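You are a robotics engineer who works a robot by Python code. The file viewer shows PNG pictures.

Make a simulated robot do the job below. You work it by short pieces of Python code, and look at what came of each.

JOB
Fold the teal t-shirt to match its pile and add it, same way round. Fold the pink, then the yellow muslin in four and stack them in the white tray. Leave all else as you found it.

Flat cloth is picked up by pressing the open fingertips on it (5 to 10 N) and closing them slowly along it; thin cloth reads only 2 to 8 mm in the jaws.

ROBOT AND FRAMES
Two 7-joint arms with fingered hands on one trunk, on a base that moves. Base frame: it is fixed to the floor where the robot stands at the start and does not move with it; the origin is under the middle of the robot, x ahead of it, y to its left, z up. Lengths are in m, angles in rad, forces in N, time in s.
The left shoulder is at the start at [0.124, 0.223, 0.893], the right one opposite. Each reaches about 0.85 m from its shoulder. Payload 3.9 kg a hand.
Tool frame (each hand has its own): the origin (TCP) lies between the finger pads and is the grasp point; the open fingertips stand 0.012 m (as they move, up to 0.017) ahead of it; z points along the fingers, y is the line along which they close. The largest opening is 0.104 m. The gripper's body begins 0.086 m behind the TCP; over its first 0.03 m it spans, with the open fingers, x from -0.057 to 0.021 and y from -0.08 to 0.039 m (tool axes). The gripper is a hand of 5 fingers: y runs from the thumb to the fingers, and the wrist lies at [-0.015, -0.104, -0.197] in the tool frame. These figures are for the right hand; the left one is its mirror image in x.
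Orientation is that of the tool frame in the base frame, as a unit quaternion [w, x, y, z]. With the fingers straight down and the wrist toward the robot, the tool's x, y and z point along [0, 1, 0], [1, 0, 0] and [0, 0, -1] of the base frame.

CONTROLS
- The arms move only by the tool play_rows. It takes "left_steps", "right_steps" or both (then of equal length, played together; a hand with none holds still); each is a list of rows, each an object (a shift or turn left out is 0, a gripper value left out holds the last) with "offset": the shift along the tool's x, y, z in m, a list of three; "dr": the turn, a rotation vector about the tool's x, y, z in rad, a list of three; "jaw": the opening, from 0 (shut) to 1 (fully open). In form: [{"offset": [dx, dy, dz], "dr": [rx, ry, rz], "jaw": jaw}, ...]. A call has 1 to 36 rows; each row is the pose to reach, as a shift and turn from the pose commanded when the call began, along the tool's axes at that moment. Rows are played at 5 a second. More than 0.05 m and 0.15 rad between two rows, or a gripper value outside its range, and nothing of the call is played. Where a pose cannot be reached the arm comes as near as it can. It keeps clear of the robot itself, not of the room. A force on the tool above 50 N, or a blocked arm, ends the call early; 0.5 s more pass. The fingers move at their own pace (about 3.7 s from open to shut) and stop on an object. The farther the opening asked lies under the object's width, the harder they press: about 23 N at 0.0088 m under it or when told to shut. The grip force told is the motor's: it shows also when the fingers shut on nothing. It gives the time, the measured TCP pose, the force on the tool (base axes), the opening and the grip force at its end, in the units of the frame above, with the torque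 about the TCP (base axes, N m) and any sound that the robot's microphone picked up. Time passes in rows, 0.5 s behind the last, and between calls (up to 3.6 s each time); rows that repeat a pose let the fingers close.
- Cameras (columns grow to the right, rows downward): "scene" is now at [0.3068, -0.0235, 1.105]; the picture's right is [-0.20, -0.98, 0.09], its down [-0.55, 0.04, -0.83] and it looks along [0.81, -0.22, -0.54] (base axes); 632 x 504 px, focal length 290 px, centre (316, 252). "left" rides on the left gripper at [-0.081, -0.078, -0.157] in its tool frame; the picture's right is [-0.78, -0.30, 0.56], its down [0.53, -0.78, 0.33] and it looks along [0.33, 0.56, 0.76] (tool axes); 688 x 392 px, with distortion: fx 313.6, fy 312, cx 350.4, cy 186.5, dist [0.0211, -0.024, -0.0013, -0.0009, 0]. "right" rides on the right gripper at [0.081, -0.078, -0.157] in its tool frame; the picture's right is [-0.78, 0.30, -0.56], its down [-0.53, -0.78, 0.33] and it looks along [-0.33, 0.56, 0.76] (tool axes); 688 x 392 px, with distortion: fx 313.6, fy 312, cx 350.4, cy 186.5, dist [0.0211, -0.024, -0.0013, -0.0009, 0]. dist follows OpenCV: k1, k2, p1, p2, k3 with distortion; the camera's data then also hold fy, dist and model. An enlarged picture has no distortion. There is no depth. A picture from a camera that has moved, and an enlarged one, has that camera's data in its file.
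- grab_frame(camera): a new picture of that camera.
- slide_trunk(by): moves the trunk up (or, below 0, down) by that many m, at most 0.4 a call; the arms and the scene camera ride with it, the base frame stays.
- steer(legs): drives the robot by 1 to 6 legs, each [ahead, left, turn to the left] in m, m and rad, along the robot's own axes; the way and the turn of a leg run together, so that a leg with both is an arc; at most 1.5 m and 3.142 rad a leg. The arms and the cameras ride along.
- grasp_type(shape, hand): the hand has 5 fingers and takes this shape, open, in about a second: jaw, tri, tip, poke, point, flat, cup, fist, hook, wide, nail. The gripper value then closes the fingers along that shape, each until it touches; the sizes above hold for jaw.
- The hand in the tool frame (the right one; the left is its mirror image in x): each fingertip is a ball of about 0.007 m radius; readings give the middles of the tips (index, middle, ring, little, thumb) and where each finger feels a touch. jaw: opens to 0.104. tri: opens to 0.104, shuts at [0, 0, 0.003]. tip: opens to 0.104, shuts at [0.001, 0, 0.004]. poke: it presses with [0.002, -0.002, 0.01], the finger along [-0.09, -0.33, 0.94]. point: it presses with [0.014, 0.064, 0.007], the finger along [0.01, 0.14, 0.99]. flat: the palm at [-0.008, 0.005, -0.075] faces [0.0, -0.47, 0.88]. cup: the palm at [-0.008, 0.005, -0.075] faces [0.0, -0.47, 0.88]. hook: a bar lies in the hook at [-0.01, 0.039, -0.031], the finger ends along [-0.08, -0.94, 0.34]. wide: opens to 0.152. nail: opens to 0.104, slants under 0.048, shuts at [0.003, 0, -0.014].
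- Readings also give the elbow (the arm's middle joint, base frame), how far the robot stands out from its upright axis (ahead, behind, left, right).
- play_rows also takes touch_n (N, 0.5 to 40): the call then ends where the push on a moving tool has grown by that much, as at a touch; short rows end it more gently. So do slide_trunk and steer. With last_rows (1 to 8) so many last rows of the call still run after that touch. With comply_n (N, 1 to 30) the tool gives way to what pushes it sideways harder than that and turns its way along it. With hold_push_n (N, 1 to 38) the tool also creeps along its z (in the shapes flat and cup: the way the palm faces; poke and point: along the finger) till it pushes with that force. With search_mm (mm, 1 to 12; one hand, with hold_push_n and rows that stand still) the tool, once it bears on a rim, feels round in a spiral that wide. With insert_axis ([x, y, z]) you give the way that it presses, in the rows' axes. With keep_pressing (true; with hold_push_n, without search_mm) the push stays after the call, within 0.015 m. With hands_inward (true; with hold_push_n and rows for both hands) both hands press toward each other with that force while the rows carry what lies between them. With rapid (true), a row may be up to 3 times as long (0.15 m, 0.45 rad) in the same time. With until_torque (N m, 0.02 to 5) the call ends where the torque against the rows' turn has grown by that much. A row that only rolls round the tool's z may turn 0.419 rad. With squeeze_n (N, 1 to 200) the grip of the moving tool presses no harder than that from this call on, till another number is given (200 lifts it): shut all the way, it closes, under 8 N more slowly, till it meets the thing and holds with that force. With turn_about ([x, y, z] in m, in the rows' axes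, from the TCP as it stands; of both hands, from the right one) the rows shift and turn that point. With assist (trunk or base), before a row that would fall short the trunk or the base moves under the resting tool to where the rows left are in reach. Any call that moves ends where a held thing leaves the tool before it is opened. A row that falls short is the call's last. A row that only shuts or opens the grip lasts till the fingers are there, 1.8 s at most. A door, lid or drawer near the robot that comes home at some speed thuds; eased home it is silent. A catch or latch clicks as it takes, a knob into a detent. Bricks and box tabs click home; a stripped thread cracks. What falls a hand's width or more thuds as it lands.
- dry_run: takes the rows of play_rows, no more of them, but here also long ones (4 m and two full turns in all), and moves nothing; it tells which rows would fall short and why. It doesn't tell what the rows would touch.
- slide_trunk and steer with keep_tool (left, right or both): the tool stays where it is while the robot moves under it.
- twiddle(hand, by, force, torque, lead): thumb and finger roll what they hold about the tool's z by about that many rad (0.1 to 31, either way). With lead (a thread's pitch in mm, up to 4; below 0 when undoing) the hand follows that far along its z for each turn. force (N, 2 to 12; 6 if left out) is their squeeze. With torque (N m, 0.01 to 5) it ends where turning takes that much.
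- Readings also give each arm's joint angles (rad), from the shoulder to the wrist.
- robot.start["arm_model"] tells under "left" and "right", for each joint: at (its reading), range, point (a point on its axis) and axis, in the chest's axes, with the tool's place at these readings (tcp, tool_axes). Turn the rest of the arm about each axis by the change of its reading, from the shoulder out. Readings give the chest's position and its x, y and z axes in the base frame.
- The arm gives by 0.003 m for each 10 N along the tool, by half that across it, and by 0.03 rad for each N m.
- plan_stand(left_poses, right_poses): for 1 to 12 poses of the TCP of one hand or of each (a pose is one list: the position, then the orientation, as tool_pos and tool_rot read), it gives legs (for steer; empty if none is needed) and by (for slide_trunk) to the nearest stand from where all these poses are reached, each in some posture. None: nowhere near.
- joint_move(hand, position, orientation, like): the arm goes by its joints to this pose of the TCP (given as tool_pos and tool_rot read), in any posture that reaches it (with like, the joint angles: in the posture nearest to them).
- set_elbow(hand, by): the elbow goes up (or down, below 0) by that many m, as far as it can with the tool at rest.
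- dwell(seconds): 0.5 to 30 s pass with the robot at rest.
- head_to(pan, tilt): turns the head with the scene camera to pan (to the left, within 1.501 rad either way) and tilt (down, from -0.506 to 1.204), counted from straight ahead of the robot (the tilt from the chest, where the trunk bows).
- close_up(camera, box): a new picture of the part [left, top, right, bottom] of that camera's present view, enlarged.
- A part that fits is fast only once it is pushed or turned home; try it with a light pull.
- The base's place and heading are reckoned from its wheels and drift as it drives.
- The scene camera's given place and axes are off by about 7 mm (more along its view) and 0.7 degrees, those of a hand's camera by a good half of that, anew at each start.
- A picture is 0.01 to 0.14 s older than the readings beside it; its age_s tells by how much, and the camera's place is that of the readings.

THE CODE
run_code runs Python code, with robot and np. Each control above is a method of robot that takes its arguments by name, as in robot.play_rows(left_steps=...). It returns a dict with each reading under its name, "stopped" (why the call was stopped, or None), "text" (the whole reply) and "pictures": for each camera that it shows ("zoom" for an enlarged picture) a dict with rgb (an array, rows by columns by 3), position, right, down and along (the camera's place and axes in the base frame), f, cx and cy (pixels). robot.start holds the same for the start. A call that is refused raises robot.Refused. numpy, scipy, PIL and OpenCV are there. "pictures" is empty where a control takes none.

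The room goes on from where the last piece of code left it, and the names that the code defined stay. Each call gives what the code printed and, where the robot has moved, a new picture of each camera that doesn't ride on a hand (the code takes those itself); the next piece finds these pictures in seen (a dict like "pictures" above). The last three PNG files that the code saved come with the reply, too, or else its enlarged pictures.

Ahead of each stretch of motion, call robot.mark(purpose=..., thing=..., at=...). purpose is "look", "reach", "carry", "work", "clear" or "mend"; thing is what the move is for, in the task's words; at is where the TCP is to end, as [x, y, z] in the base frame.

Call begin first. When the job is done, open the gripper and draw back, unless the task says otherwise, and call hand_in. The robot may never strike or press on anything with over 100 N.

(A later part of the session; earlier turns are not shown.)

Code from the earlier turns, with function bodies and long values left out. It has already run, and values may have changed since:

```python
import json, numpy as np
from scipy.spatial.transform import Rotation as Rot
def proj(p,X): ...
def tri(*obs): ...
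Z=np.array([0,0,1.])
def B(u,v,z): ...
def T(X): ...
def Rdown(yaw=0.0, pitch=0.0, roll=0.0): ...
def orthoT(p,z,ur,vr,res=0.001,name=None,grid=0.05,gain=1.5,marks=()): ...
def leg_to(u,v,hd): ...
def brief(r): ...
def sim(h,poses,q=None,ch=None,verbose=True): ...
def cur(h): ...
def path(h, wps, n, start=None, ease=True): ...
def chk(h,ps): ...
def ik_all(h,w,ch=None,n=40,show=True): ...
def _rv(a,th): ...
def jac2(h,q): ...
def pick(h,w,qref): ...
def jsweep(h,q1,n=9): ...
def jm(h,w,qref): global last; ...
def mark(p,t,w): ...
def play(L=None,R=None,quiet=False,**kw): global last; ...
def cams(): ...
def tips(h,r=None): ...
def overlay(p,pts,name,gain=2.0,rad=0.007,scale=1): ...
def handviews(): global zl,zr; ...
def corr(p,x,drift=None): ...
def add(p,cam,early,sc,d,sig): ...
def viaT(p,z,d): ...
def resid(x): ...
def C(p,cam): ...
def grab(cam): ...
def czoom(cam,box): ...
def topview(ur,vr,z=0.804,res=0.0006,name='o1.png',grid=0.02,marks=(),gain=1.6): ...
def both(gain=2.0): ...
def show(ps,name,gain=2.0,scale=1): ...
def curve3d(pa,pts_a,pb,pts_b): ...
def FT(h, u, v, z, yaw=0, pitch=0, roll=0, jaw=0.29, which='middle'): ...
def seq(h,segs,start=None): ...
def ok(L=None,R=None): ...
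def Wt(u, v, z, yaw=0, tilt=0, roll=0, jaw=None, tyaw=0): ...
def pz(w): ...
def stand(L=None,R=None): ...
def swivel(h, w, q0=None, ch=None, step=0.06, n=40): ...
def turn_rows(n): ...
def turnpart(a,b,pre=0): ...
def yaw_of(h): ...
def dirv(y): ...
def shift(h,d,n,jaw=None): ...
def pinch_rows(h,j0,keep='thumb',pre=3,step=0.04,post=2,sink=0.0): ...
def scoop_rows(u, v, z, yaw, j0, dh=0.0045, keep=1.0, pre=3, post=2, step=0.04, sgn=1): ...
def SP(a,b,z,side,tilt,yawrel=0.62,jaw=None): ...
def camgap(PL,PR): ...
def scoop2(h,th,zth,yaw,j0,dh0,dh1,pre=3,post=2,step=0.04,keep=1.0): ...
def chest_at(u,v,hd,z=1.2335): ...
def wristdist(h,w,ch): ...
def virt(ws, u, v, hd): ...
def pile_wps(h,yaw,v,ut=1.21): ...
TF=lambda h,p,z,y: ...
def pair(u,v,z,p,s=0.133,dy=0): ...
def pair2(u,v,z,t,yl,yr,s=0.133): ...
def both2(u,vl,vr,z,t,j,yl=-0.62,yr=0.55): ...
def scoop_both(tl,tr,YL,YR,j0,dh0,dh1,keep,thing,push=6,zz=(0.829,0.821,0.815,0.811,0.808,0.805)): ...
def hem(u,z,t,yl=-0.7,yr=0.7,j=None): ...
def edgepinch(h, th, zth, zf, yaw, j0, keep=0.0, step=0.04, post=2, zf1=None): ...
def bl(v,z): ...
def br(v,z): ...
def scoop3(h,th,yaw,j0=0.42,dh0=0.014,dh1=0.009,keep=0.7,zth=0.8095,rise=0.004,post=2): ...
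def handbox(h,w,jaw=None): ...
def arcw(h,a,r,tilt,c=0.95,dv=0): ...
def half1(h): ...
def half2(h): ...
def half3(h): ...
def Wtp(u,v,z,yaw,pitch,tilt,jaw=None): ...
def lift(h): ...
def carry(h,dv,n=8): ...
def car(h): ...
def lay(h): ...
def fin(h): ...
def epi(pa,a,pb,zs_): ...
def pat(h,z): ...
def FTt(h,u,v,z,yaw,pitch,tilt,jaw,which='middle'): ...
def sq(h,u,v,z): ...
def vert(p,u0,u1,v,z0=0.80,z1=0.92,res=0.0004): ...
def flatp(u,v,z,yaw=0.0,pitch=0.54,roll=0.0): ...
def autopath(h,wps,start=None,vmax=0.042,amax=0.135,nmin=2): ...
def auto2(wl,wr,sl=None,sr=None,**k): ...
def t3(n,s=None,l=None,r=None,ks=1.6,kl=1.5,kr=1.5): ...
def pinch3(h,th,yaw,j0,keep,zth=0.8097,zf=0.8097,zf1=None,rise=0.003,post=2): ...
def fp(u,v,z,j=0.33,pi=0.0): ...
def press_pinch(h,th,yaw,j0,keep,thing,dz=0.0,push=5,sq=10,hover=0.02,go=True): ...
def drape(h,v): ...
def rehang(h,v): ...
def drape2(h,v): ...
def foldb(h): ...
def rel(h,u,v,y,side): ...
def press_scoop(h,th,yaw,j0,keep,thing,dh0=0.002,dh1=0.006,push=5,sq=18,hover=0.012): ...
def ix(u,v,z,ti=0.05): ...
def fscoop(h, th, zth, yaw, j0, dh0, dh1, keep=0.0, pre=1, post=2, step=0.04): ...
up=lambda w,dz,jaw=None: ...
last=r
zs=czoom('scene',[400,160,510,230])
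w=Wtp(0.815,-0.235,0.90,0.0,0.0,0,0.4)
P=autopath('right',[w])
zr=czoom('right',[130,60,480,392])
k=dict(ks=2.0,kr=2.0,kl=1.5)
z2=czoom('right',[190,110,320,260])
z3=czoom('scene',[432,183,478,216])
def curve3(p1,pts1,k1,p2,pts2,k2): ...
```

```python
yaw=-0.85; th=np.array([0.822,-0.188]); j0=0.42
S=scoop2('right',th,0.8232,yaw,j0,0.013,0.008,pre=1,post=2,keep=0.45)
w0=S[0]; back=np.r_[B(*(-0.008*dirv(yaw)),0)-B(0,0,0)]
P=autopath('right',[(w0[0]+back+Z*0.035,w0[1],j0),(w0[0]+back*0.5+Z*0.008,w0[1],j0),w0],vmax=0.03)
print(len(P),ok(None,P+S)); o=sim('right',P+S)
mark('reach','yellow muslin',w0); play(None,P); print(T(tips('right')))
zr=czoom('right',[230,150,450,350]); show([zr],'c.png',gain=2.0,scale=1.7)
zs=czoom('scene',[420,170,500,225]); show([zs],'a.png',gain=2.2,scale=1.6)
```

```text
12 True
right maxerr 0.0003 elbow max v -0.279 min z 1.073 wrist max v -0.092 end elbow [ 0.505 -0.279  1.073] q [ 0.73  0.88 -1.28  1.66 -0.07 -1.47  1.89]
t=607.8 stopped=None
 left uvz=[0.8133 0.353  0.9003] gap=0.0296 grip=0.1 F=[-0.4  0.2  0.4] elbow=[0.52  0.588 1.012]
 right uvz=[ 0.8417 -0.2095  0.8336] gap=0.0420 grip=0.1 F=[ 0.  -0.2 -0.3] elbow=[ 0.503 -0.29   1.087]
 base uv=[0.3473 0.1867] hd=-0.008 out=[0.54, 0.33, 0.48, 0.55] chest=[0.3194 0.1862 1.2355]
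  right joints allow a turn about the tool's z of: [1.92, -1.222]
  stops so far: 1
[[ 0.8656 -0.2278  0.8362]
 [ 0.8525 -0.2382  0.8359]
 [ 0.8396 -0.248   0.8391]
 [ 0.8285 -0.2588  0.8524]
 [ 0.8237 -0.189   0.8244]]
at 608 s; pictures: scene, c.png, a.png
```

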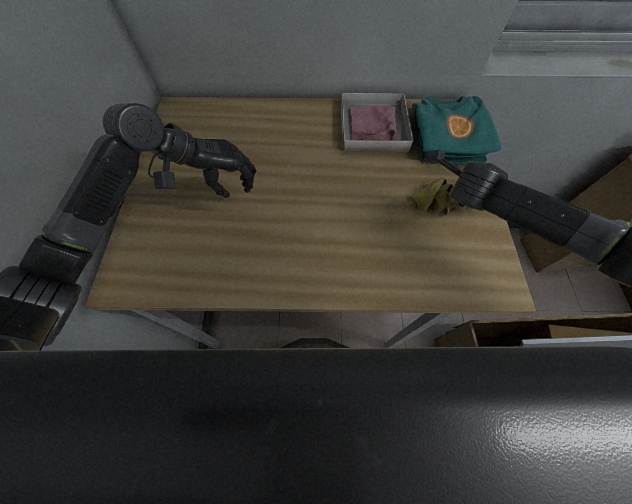

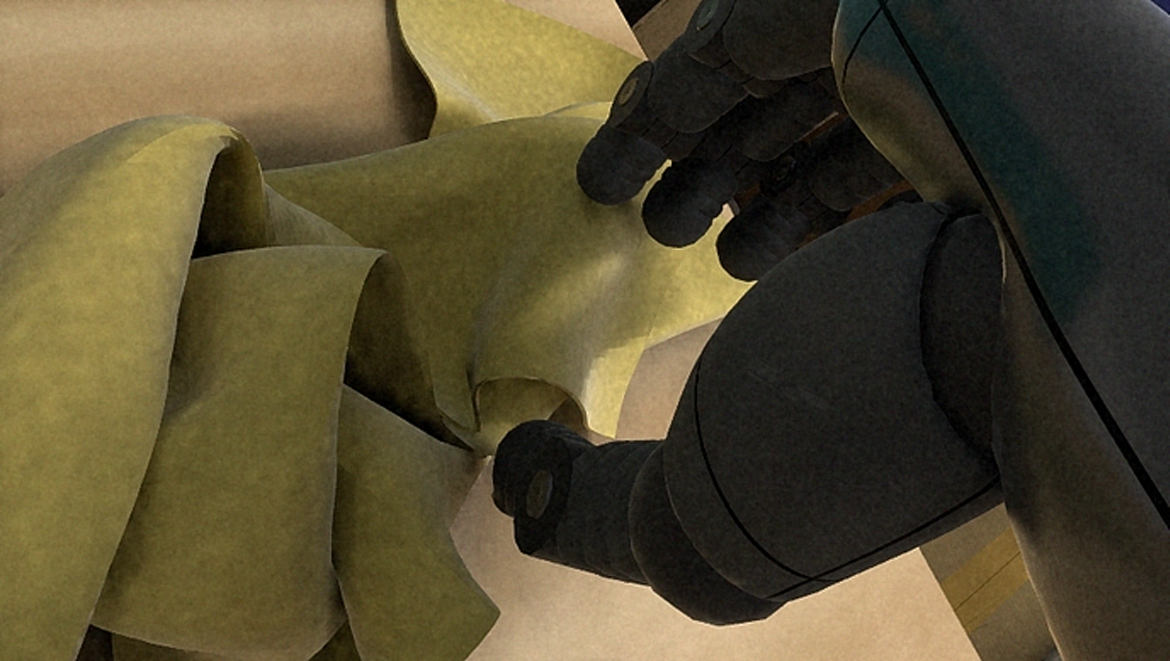

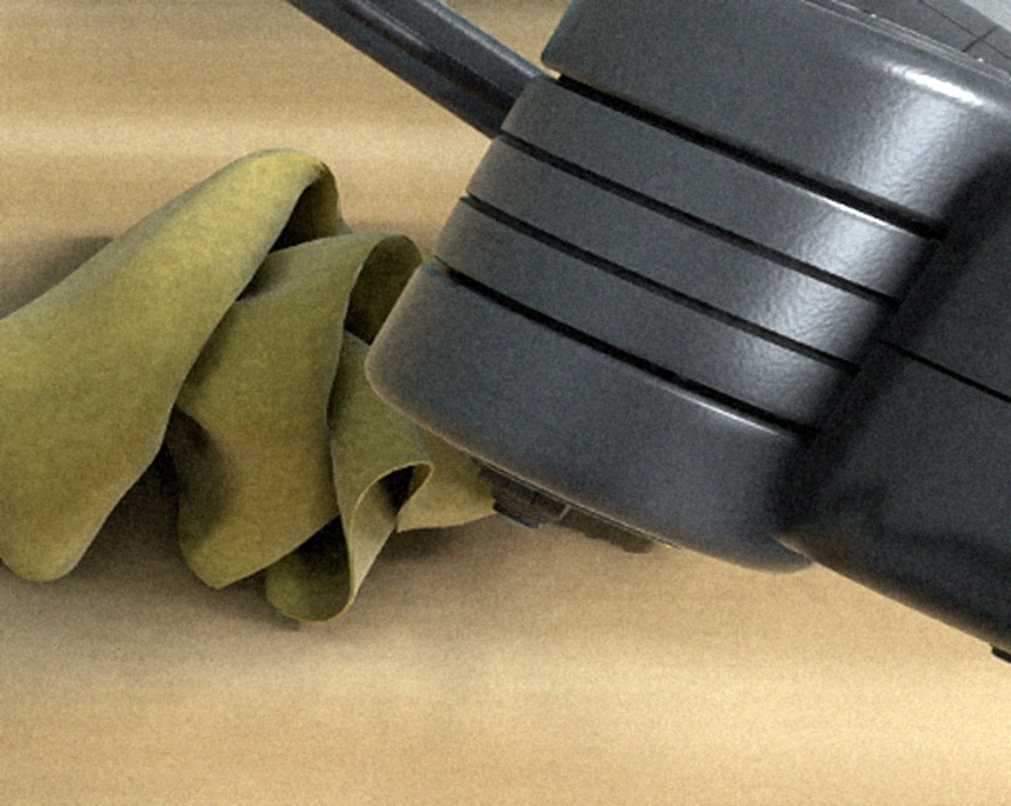

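```python
curve3(zr,[(478,385),(505,377),(540,379),(570,395),(586,425),(612,437)],1.7,z2,[(778,737),(745,670),(728,590),(705,515),(680,480),(655,475),(640,495),(632,525)],2.0)
print(proj(zr,list(tips('right')))*1.7)
print(proj(zr,[B(0.83,-0.196,0.83),B(0.84,-0.208,0.823)])*1.7)
```

```text
(478, 385) [724. 578.] [ 0.8416 -0.2048  0.7941] 0.0
(505, 377) [708. 526.] [ 0.839  -0.1948  0.8159] 0.0
(540, 379) [706. 517.] [ 0.8352 -0.192   0.8277] 0.0001
(570, 395) [718. 558.] [ 0.8305 -0.1964  0.8277] 0.0
(586, 425) [743. 660.] [ 0.8244 -0.2102  0.8117] 0.0
(612, 437) [778. 737.] [ 0.8196 -0.2231  0.8022] 0.0
[[619.0135 162.3849]
 [681.6298 208.4132]
 [750.6422 244.8257]
 [851.5492 251.1774]
 [547.726  454.2984]]
[[577.2412 394.2477]
 [573.8574 334.5102]]
at 608 s; pictures: none, as the robot has not moved
```

```python
S=scoop2('right',th,0.8215,yaw,j0,0.013,0.008,pre=1,post=2,keep=0.45)
mark('work','yellow muslin',S[-1]); r=play(None,S,squeeze_n=12); print(T(tips('right')))
zr=czoom('right',[230,150,450,350]); show([zr],'c.png',gain=2.0,scale=1.7)
```

```text
t=610.7 stopped=None
 left uvz=[0.8132 0.353  0.9003] gap=0.0296 grip=0.0 F=[-0.3  0.1  0.5] elbow=[0.52  0.588 1.012]
 right uvz=[ 0.8457 -0.215   0.8286] gap=0.0000 grip=0.8 F=[-0.1 -0.1 -0.5] elbow=[ 0.505 -0.28   1.073]
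 base uv=[0.3473 0.1867] hd=-0.008 out=[0.53, 0.33, 0.48, 0.54] chest=[0.3193 0.1863 1.2355]
  left_mean force: [-0.31, 0.31, 0.45]
  right_mean force: [-0.03, -0.19, -0.39]
  right joints allow a turn about the tool's z of: [1.745, -1.571]
  stops so far: 1
[[ 0.8556 -0.2158  0.8261]
 [ 0.8404 -0.225   0.8258]
 [ 0.8255 -0.2329  0.8274]
 [ 0.8103 -0.2399  0.84  ]
 [ 0.842  -0.2107  0.822 ]]
at 611 s; pictures: scene, c.png
```

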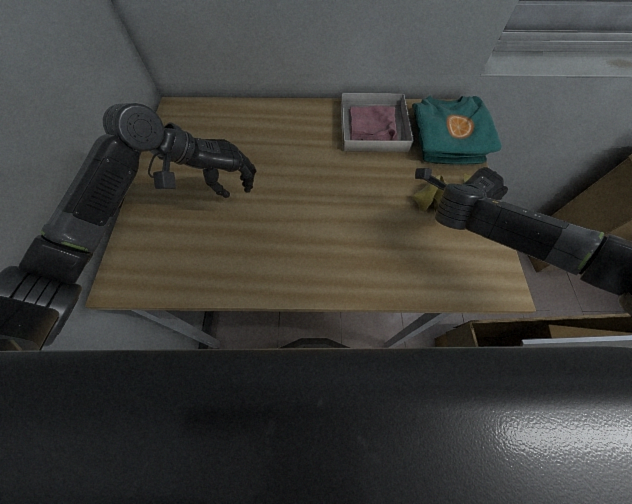

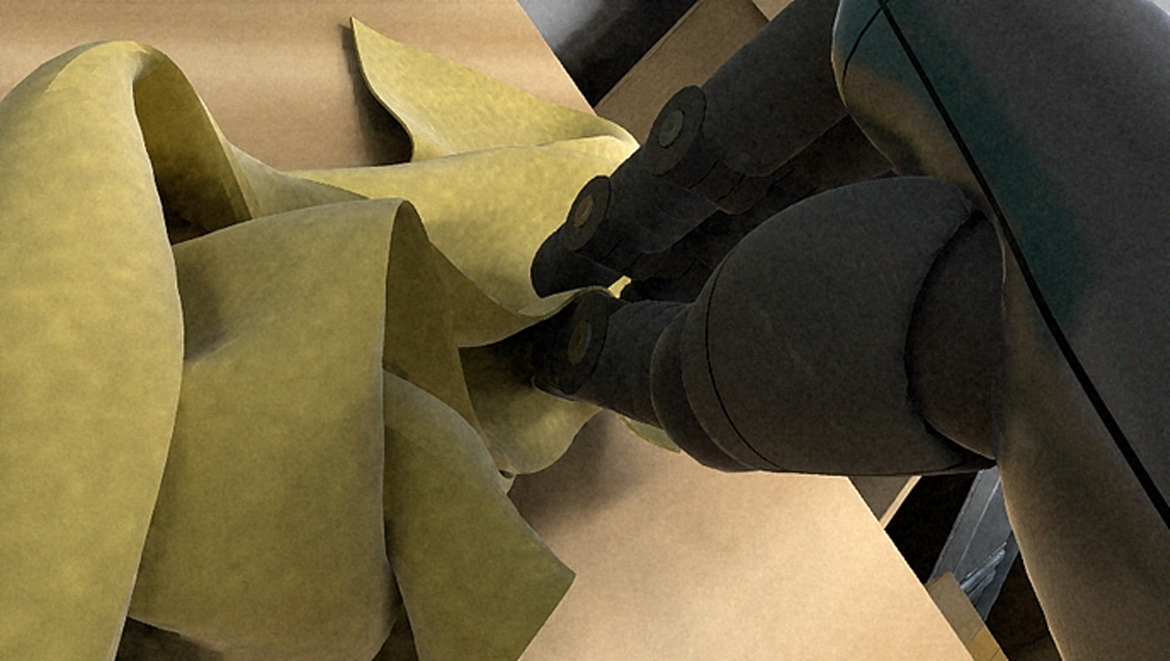

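```python
p,R0=cur('right')
w=Wtp(0.83,-0.185,0.90,-0.7,0.35,0,0)
P=[(p,R0,0)]*2+autopath('right',[w],vmax=0.03); print(len(P),ok(None,P))
mark('work','yellow muslin',w); r=play(None,P); print(last['right_fingertips'])
zr=czoom('right',[130,100,480,392]); show([zr],'c.png',gain=1.8,scale=1.7)
```

```text
6 True
t=612.5 stopped=None
 left uvz=[0.8131 0.353  0.9002] gap=0.0296 grip=0.1 F=[-0.4  0.2  0.4] elbow=[0.52  0.588 1.012]
 right uvz=[ 0.83   -0.1855  0.8996] gap=0.0000 grip=12.5 F=[-0.3 -0.3 -0.6] elbow=[ 0.493 -0.308  1.112]
 base uv=[0.3473 0.1867] hd=-0.008 out=[0.53, 0.33, 0.48, 0.57] chest=[0.3191 0.1862 1.2358]
  right joints allow a turn about the tool's z of: [1.396, -1.222]
  stops so far: 1
[[0.0068, 0.0049, 0.005], [-0.0094, 0.0014, 0.0049], [-0.027, -0.0004, 0.0011], [-0.043, 0.0005, -0.0124], [-0.0012, -0.0062, 0.004]]
at 612 s; pictures: scene, c.png
```

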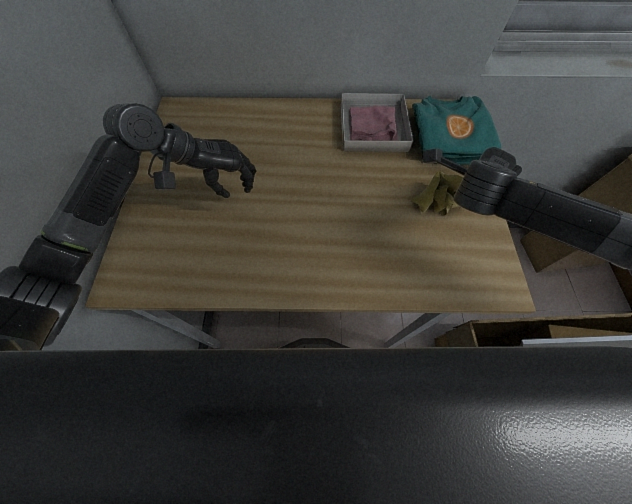

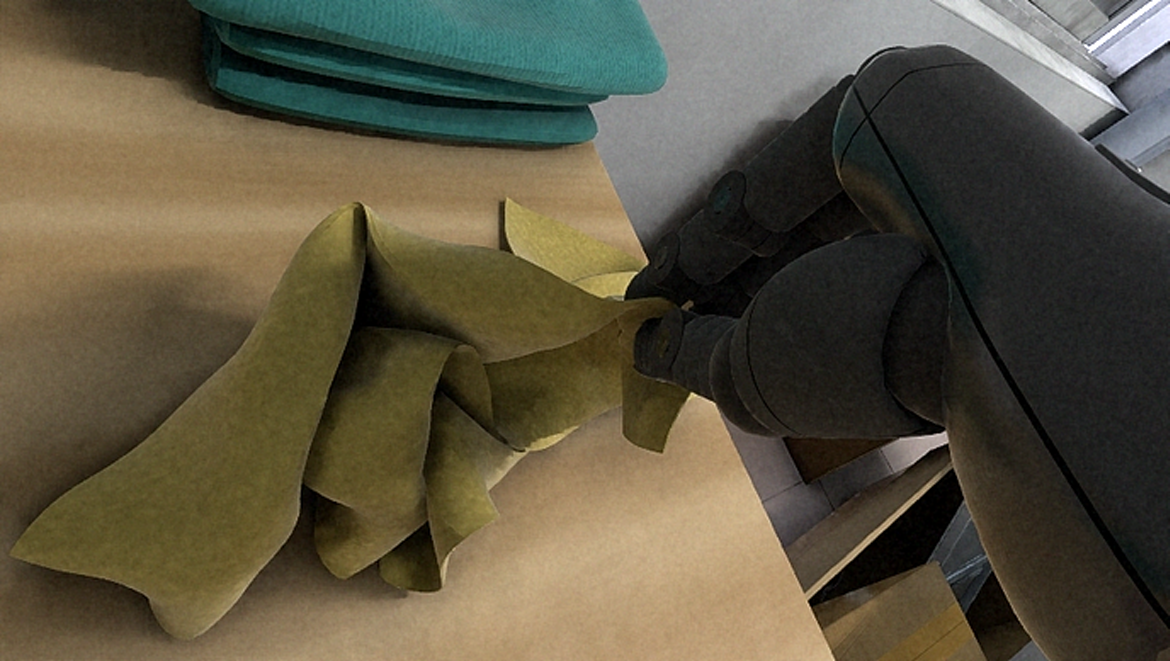

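```python
ws=[Wtp(0.82,-0.15,1.00,-0.4,0.2,0.15,0),Wtp(0.80,-0.08,1.08,0.0,0.05,0.35,0),Wtp(0.78,0.04,1.11,0.3,0.0,0.4,0)]
P=autopath('right',ws,vmax=0.035); print(len(P)); o=sim('right',P)
if ok(None,P):
    mark('work','yellow muslin',ws[-1]); r=play(None,P)
both(1.8); s=grab('scene'); show([s],'s.png',gain=1.6,scale=2)
```

```text
15
right maxerr 0.0000 elbow max v -0.291 min z 1.119 wrist max v -0.005 end elbow [ 0.552 -0.291  1.178] q [ 1.25  0.94 -1.13  2.41  0.62 -1.41  1.03]
t=615.8 stopped=None
 left uvz=[0.8133 0.3535 0.9   ] gap=0.0296 grip=0.1 F=[-0.2  0.1  0.4] elbow=[0.52  0.588 1.012]
 right uvz=[0.7796 0.0407 1.1097] gap=0.0000 grip=11.6 F=[-0.2 -0.1 -0.5] elbow=[ 0.554 -0.292  1.177]
 base uv=[0.3473 0.1867] hd=-0.008 out=[0.53, 0.33, 0.48, 0.55] chest=[0.3195 0.1871 1.2361]
  right joints allow a turn about the tool's z of: [1.571, -4.189]
  stops so far: 1
at 617 s; pictures: scene, b.png, s.png
```

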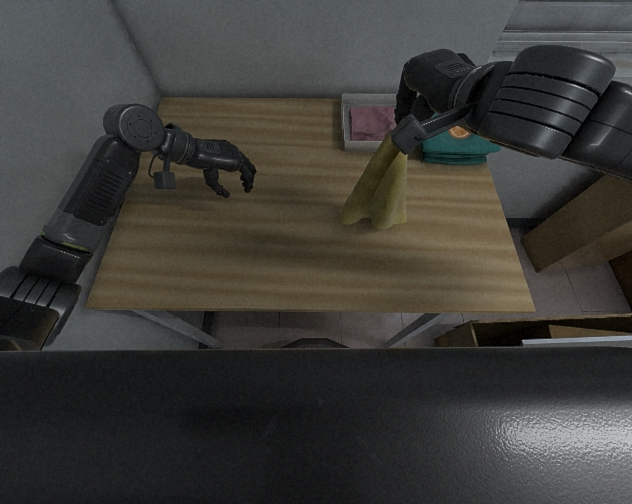

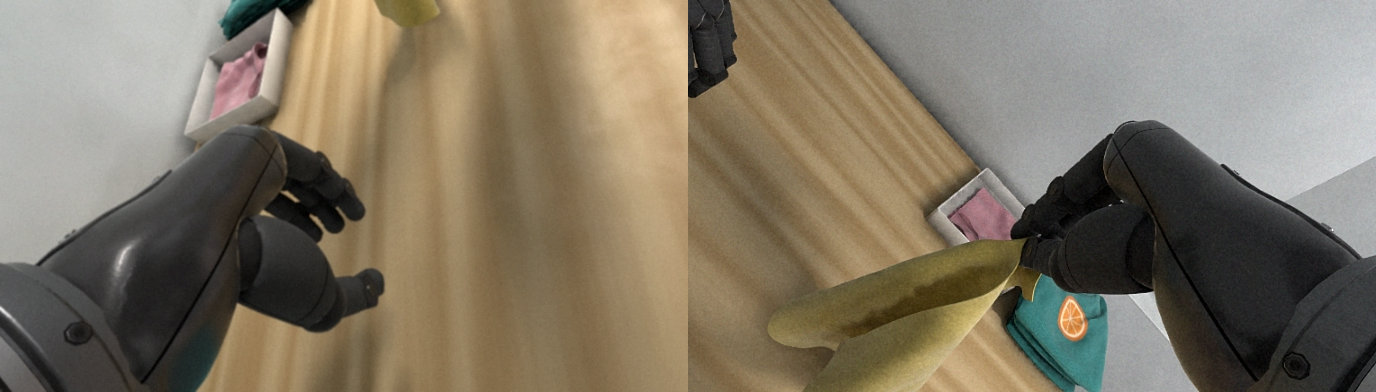

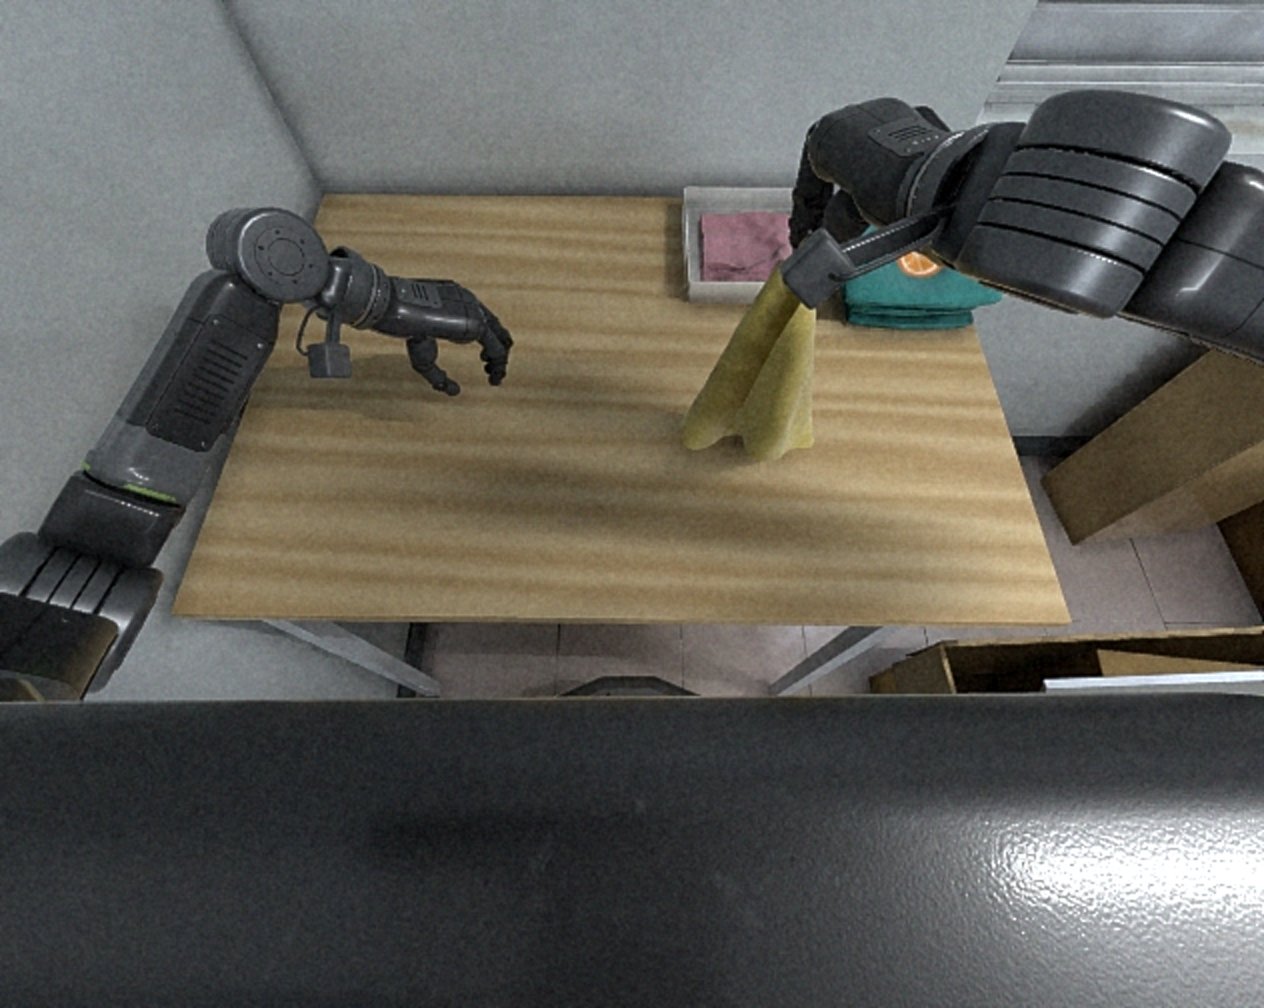

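```python
zs=czoom('scene',[315,120,445,245]); zr=czoom('right',[40,190,380,392]); zl=czoom('left',[340,0,480,80])
show([zs],'a.png',gain=2.2,scale=1.8); show([zr],'c.png',gain=1.8,scale=1.8); show([zl],'d.png',gain=1.6,scale=1.2)
```

```text
at 619 s; pictures: a.png, c.png, d.png
```

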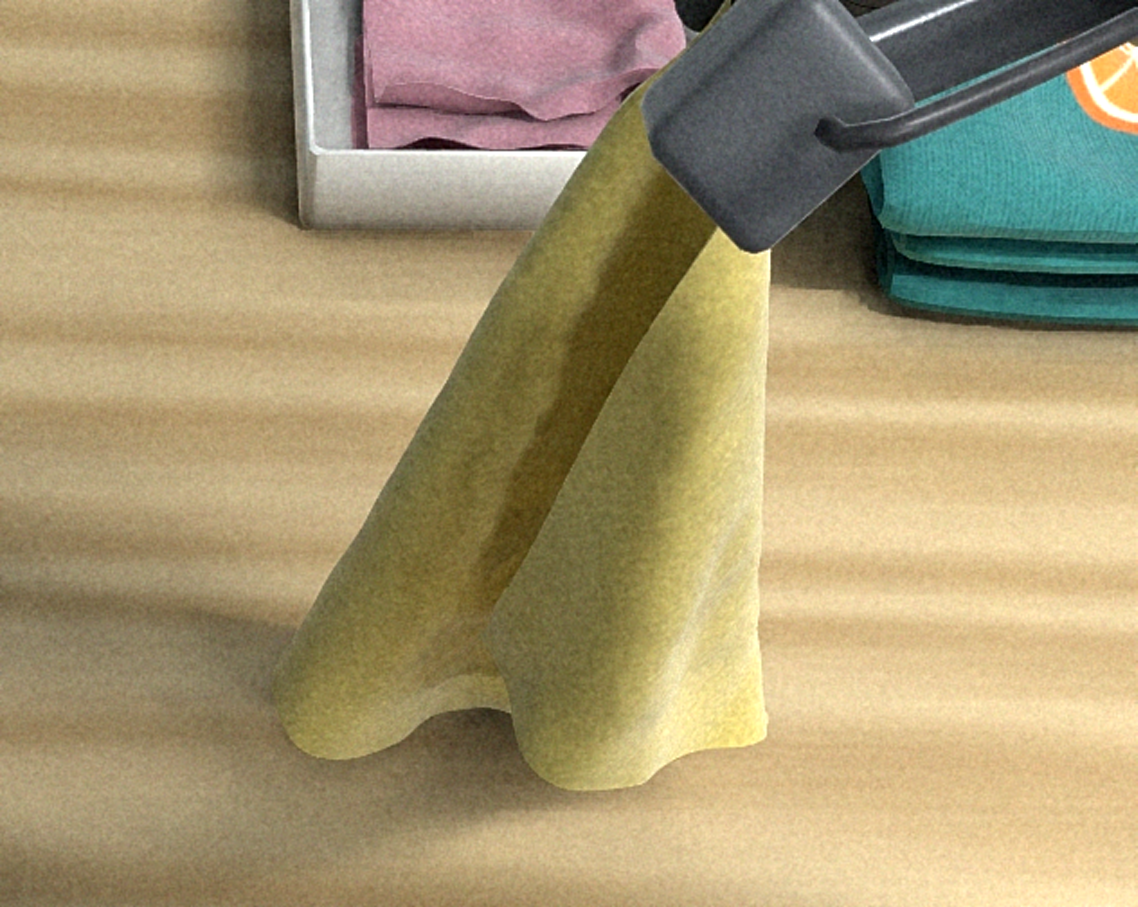

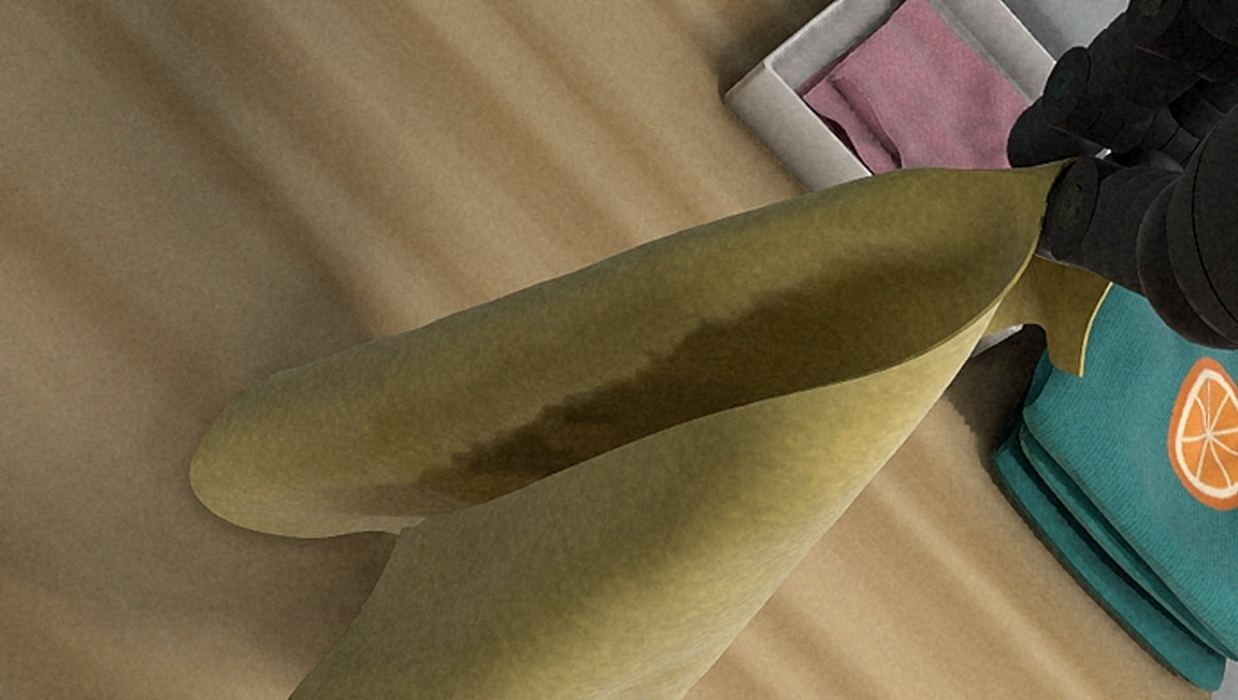

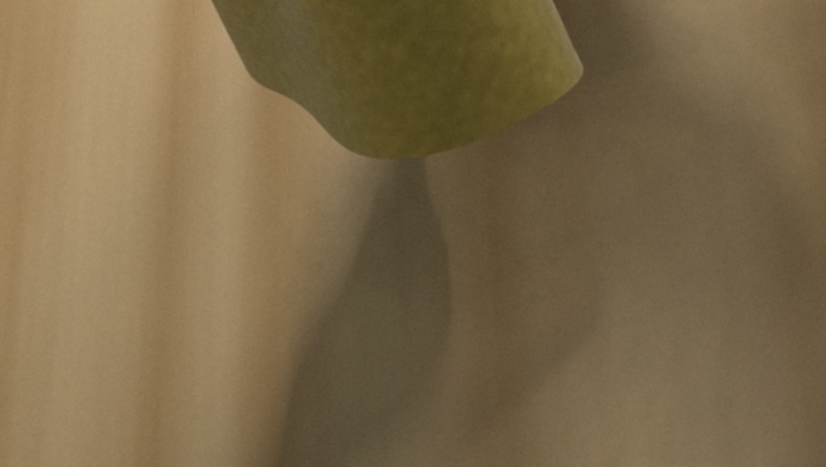

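```python
z3=czoom('scene',[345,180,405,236]); z2=czoom('right',[80,290,240,392])
show([z3],'a.png',gain=2.4,scale=1.6); show([z2],'c.png',gain=2.0,scale=1.6)
curve3(zs,[(700,255),(650,330),(600,410),(560,490),(520,565),(492,612),(490,640),(510,700)],1.8,zr,[(1035,250),(990,315),(900,362),(800,393),(700,418),(600,455),(500,495),(420,520),(402,532),(385,570),(340,635),(290,698)],1.8)
```

```text
(700, 255) [663. 432.] [0.6689 0.0794 1.1495] 0.0
(650, 330) [1005.  294.] [0.3689 0.1998 1.4598] 0.0003
(600, 410) [1005.  294.] [0.3817 0.1945 1.4478] 0.0003
(560, 490) [1005.  294.] [0.3881 0.1919 1.4418] 0.0003
(520, 565) [1005.  294.] [0.392  0.1903 1.4382] 0.0002
(492, 612) [1005.  294.] [0.3939 0.1895 1.4364] 0.0002
(490, 640) [470. 504.] [0.7868 0.0564 0.8634] 0.0
(510, 700) [1005.  294.] [0.3958 0.1889 1.4347] 0.0
at 619 s; pictures: a.png, c.png
```

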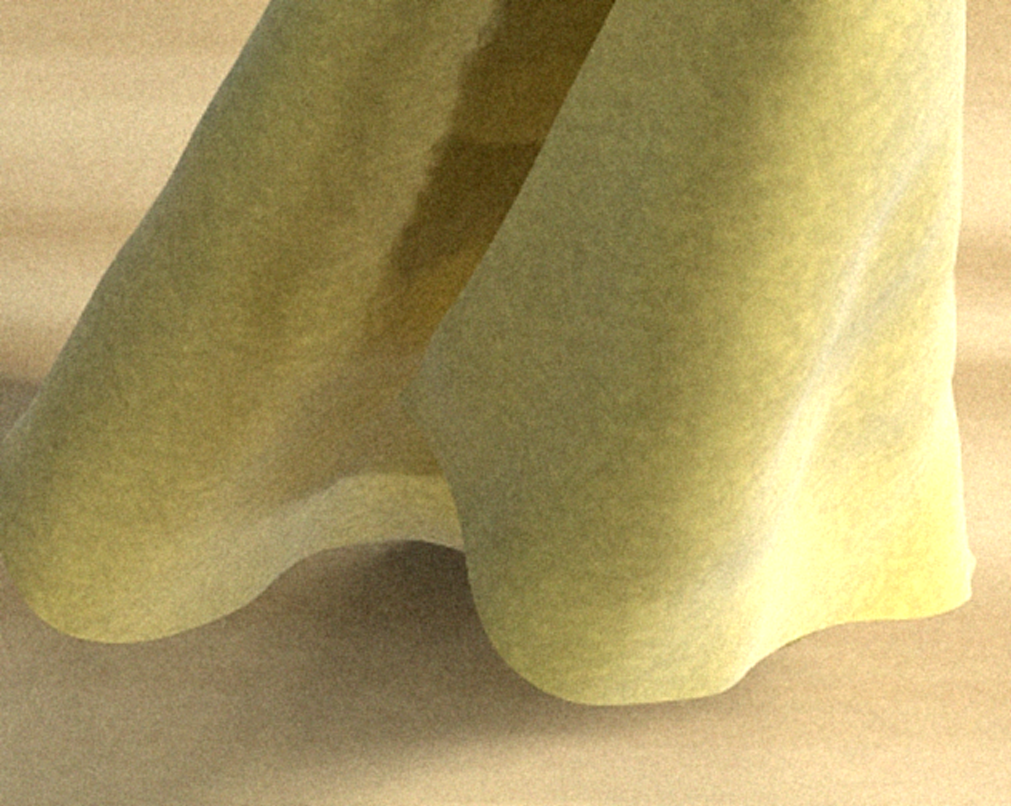

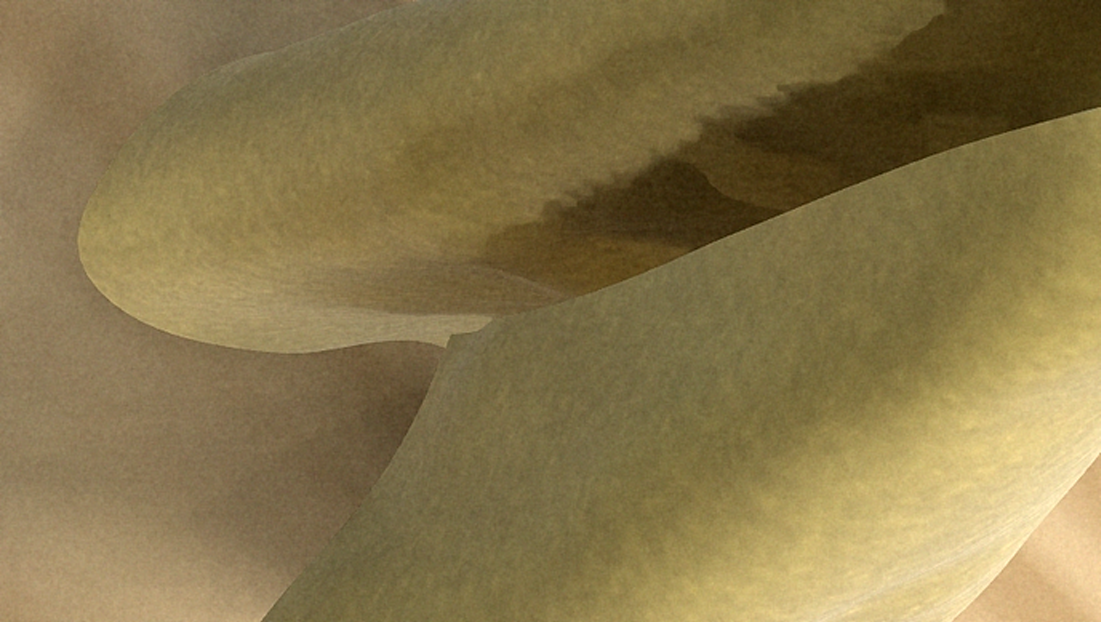

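```python
X,e=tri((z3,405/1.6,398/1.6),(z2,450/1.6,336/1.6)); print('C',T(X),e, np.linalg.norm(X-cur('right')[0]))
X,e=tri((zs,320/1.8,755/1.8),(zl,580/1.2,72/1.2),(zr,200/1.8,500/1.8)); print('lobe',T(X),e)
def Ws(u,v,z,az=0.0,down=0.3,jaw=None,spin=0.0):
    # left hand from the side: tool z toward -v (turned by az about the vertical), dipped by down; index up
    R=Rot.from_euler('z',az).as_matrix()@Rot.from_rotvec(-(np.pi/2-down)*(B(1,0,0)-B(0,0,0))).as_matrix()@Rdown(0,0,0)@Rot.from_euler('z',spin).as_matrix()
    return (B(u,v,z),R,jaw)
w=Ws(0.755,0.19,0.92,0.0,0.3,0.45)
print([ (T(B(0,0,0)+w[1][:,i])).round(2) for i in range(3)])
P=autopath('left',[w]); print(len(P),ok(P,None)); o=sim('left',P)
P2=path('left',[Ws(0.765,0.05,0.90,0,0.3,0.45)],6,start=w); o2=sim('left',P2,q=o[-1][3])
```

```text
C [0.7495 0.0707 0.9191] [0.0009, 0.0009] 0.1952697377674949
lobe [0.7632 0.1085 0.8309] [0.0014, 0.0024, 0.0037]
[array([ 0.  ,  0.3 , -0.96]), array([1., 0., 0.]), array([-0.  , -0.96, -0.3 ])]
19 True
left maxerr 0.0003 elbow max v 0.586 min z 0.910 wrist max v 0.466 end elbow [0.362 0.456 0.91 ] q [-0.05  0.15 -0.21  1.9   1.09 -0.8   0.44]
left maxerr 0.0000 elbow max v 0.447 min z 0.907 wrist max v 0.369 end elbow [0.382 0.358 0.912] q [ 0.02 -0.14 -0.39  1.67  0.79 -0.66  0.46]
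at 619 s; pictures: scene
```

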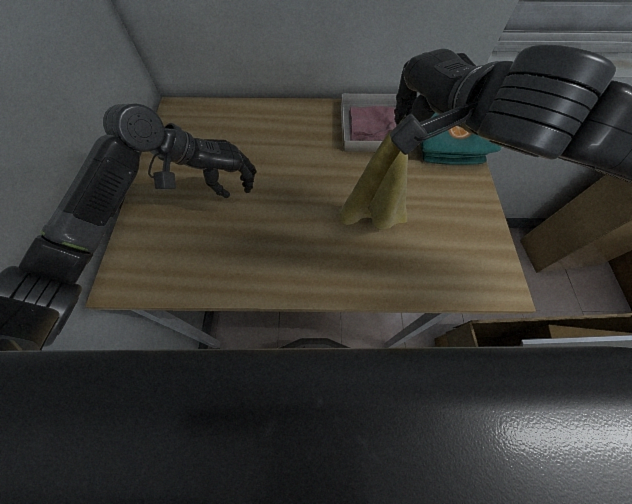

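```python
wl=Ws(0.785,0.27,0.925,-0.1,0.3,0.45); wr=Wtp(0.81,0.11,1.125,0.3,0.0,0.4,0)
L,R_=auto2([wl],[wr],amax=0.14); print(len(L),ok(L,R_),camgap(L,R_)); o=sim('left',L); sim('right',R_)
P2=path('left',[Ws(0.79,0.12,0.91,-0.1,0.3,0.45)],6,start=wl); o2=sim('left',P2,q=o[-1][3])
print(min(handbox('left',w,0.45)[0][2] if False else 0 for w in L))
```

```text
18 True [[0.358 0.356 0.352 0.349 0.345 0.341 0.337 0.334 0.33  0.327 0.324 0.322 0.319 0.318 0.316 0.314 0.313 0.312]
 [0.374 0.37  0.365 0.359 0.351 0.343 0.333 0.323 0.313 0.303 0.293 0.285 0.278 0.272 0.267 0.263 0.26  0.257]]
left maxerr 0.0003 elbow max v 0.586 min z 0.928 wrist max v 0.496 end elbow [0.404 0.518 0.928] q [ 0.08  0.34 -0.12  1.74  1.46 -0.93  0.26]
right maxerr 0.0001 elbow max v -0.223 min z 1.175 wrist max v 0.065 end elbow [ 0.618 -0.223  1.177] q [ 1.33  0.66 -1.17  2.25  0.58 -1.54  1.05]
left maxerr 0.0000 elbow max v 0.511 min z 0.914 wrist max v 0.458 end elbow [0.425 0.43  0.914] q [ 0.15  0.08 -0.35  1.66  1.11 -0.76  0.39]
0
at 619 s; pictures: scene
```

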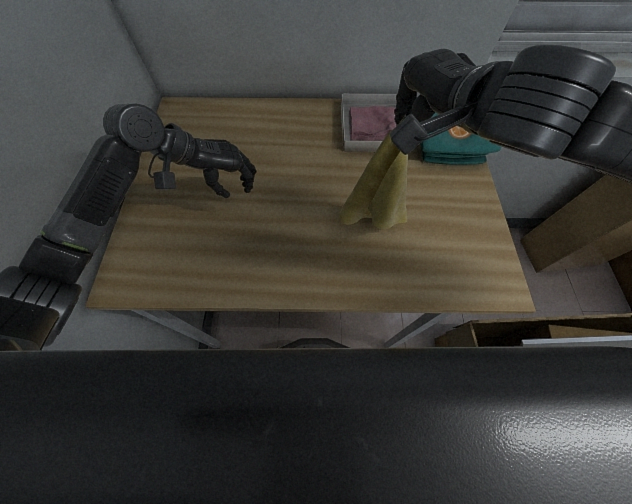

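```python
mark('reach','yellow muslin',wl); r=play(L,R_)
both(1.8); s=grab('scene'); show([s],'s.png',gain=1.6,scale=2)
```

```text
t=623.1 stopped=None
 left uvz=[0.785  0.2703 0.9249] gap=0.0452 grip=0.0 F=[-0.2  0.4  0.4] elbow=[0.403 0.519 0.931]
 right uvz=[0.8095 0.11   1.1256] gap=0.0000 grip=12.1 F=[ 0.  -0.1 -0.5] elbow=[ 0.621 -0.223  1.178]
 base uv=[0.3473 0.1867] hd=-0.008 out=[0.51, 0.33, 0.4, 0.48] chest=[0.3188 0.1869 1.2367]
  left joints allow a turn about the tool's z of: [2.618, -3.142]
  right joints allow a turn about the tool's z of: [1.745, -4.014]
  stops so far: 1
at 623 s; pictures: scene, b.png, s.png
```

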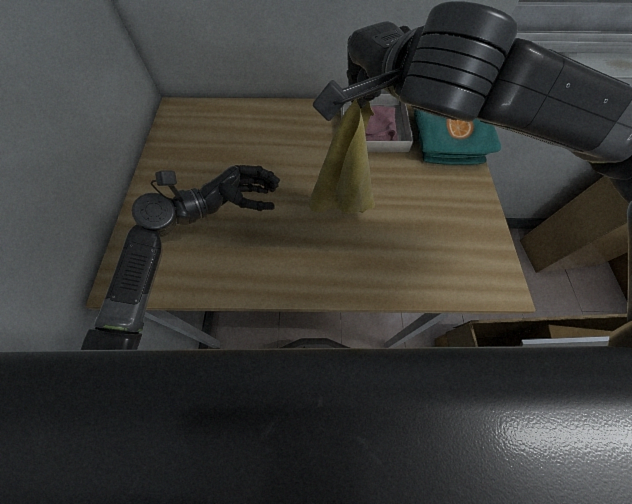

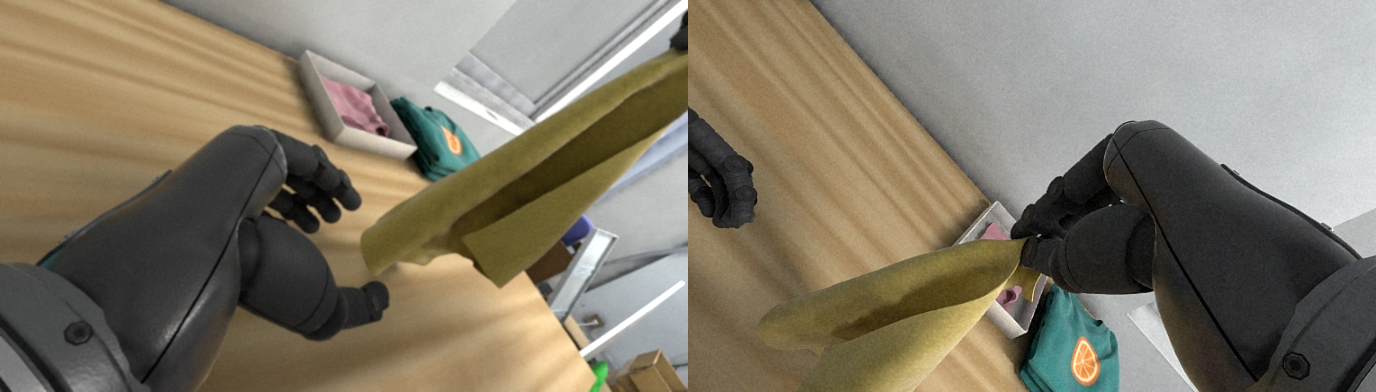

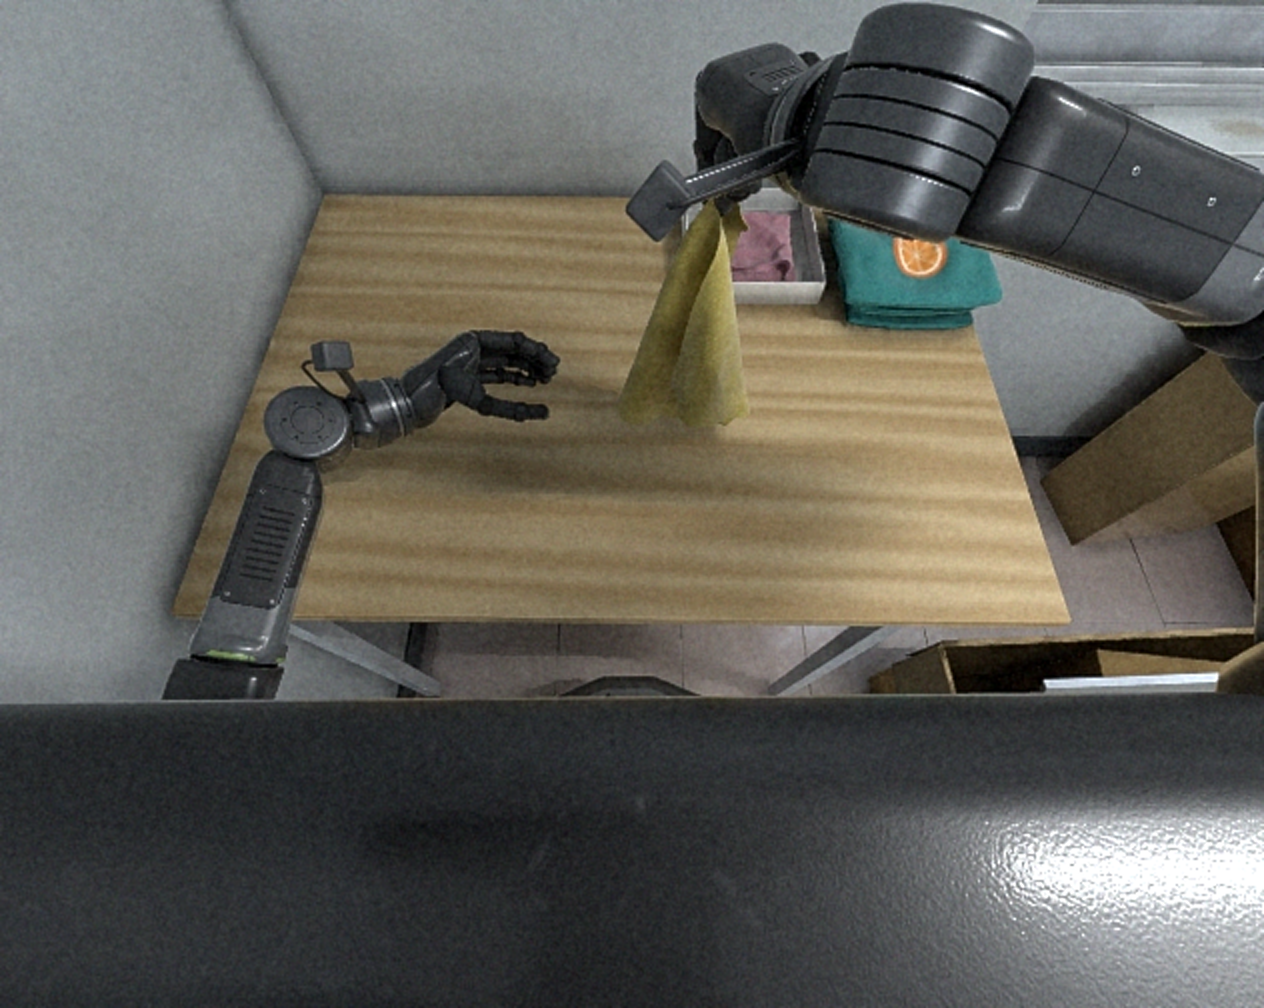

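```python
zs=czoom('scene',[300,160,385,225]); zl=czoom('left',[340,150,620,310]); zr=czoom('right',[60,280,240,392])
show([zs],'a.png',gain=2.3,scale=1.6); show([zl],'d.png',gain=2.0,scale=1.7); show([zr],'c.png',gain=2.0,scale=1.5)
```

```text
at 623 s; pictures: a.png, d.png, c.png
```

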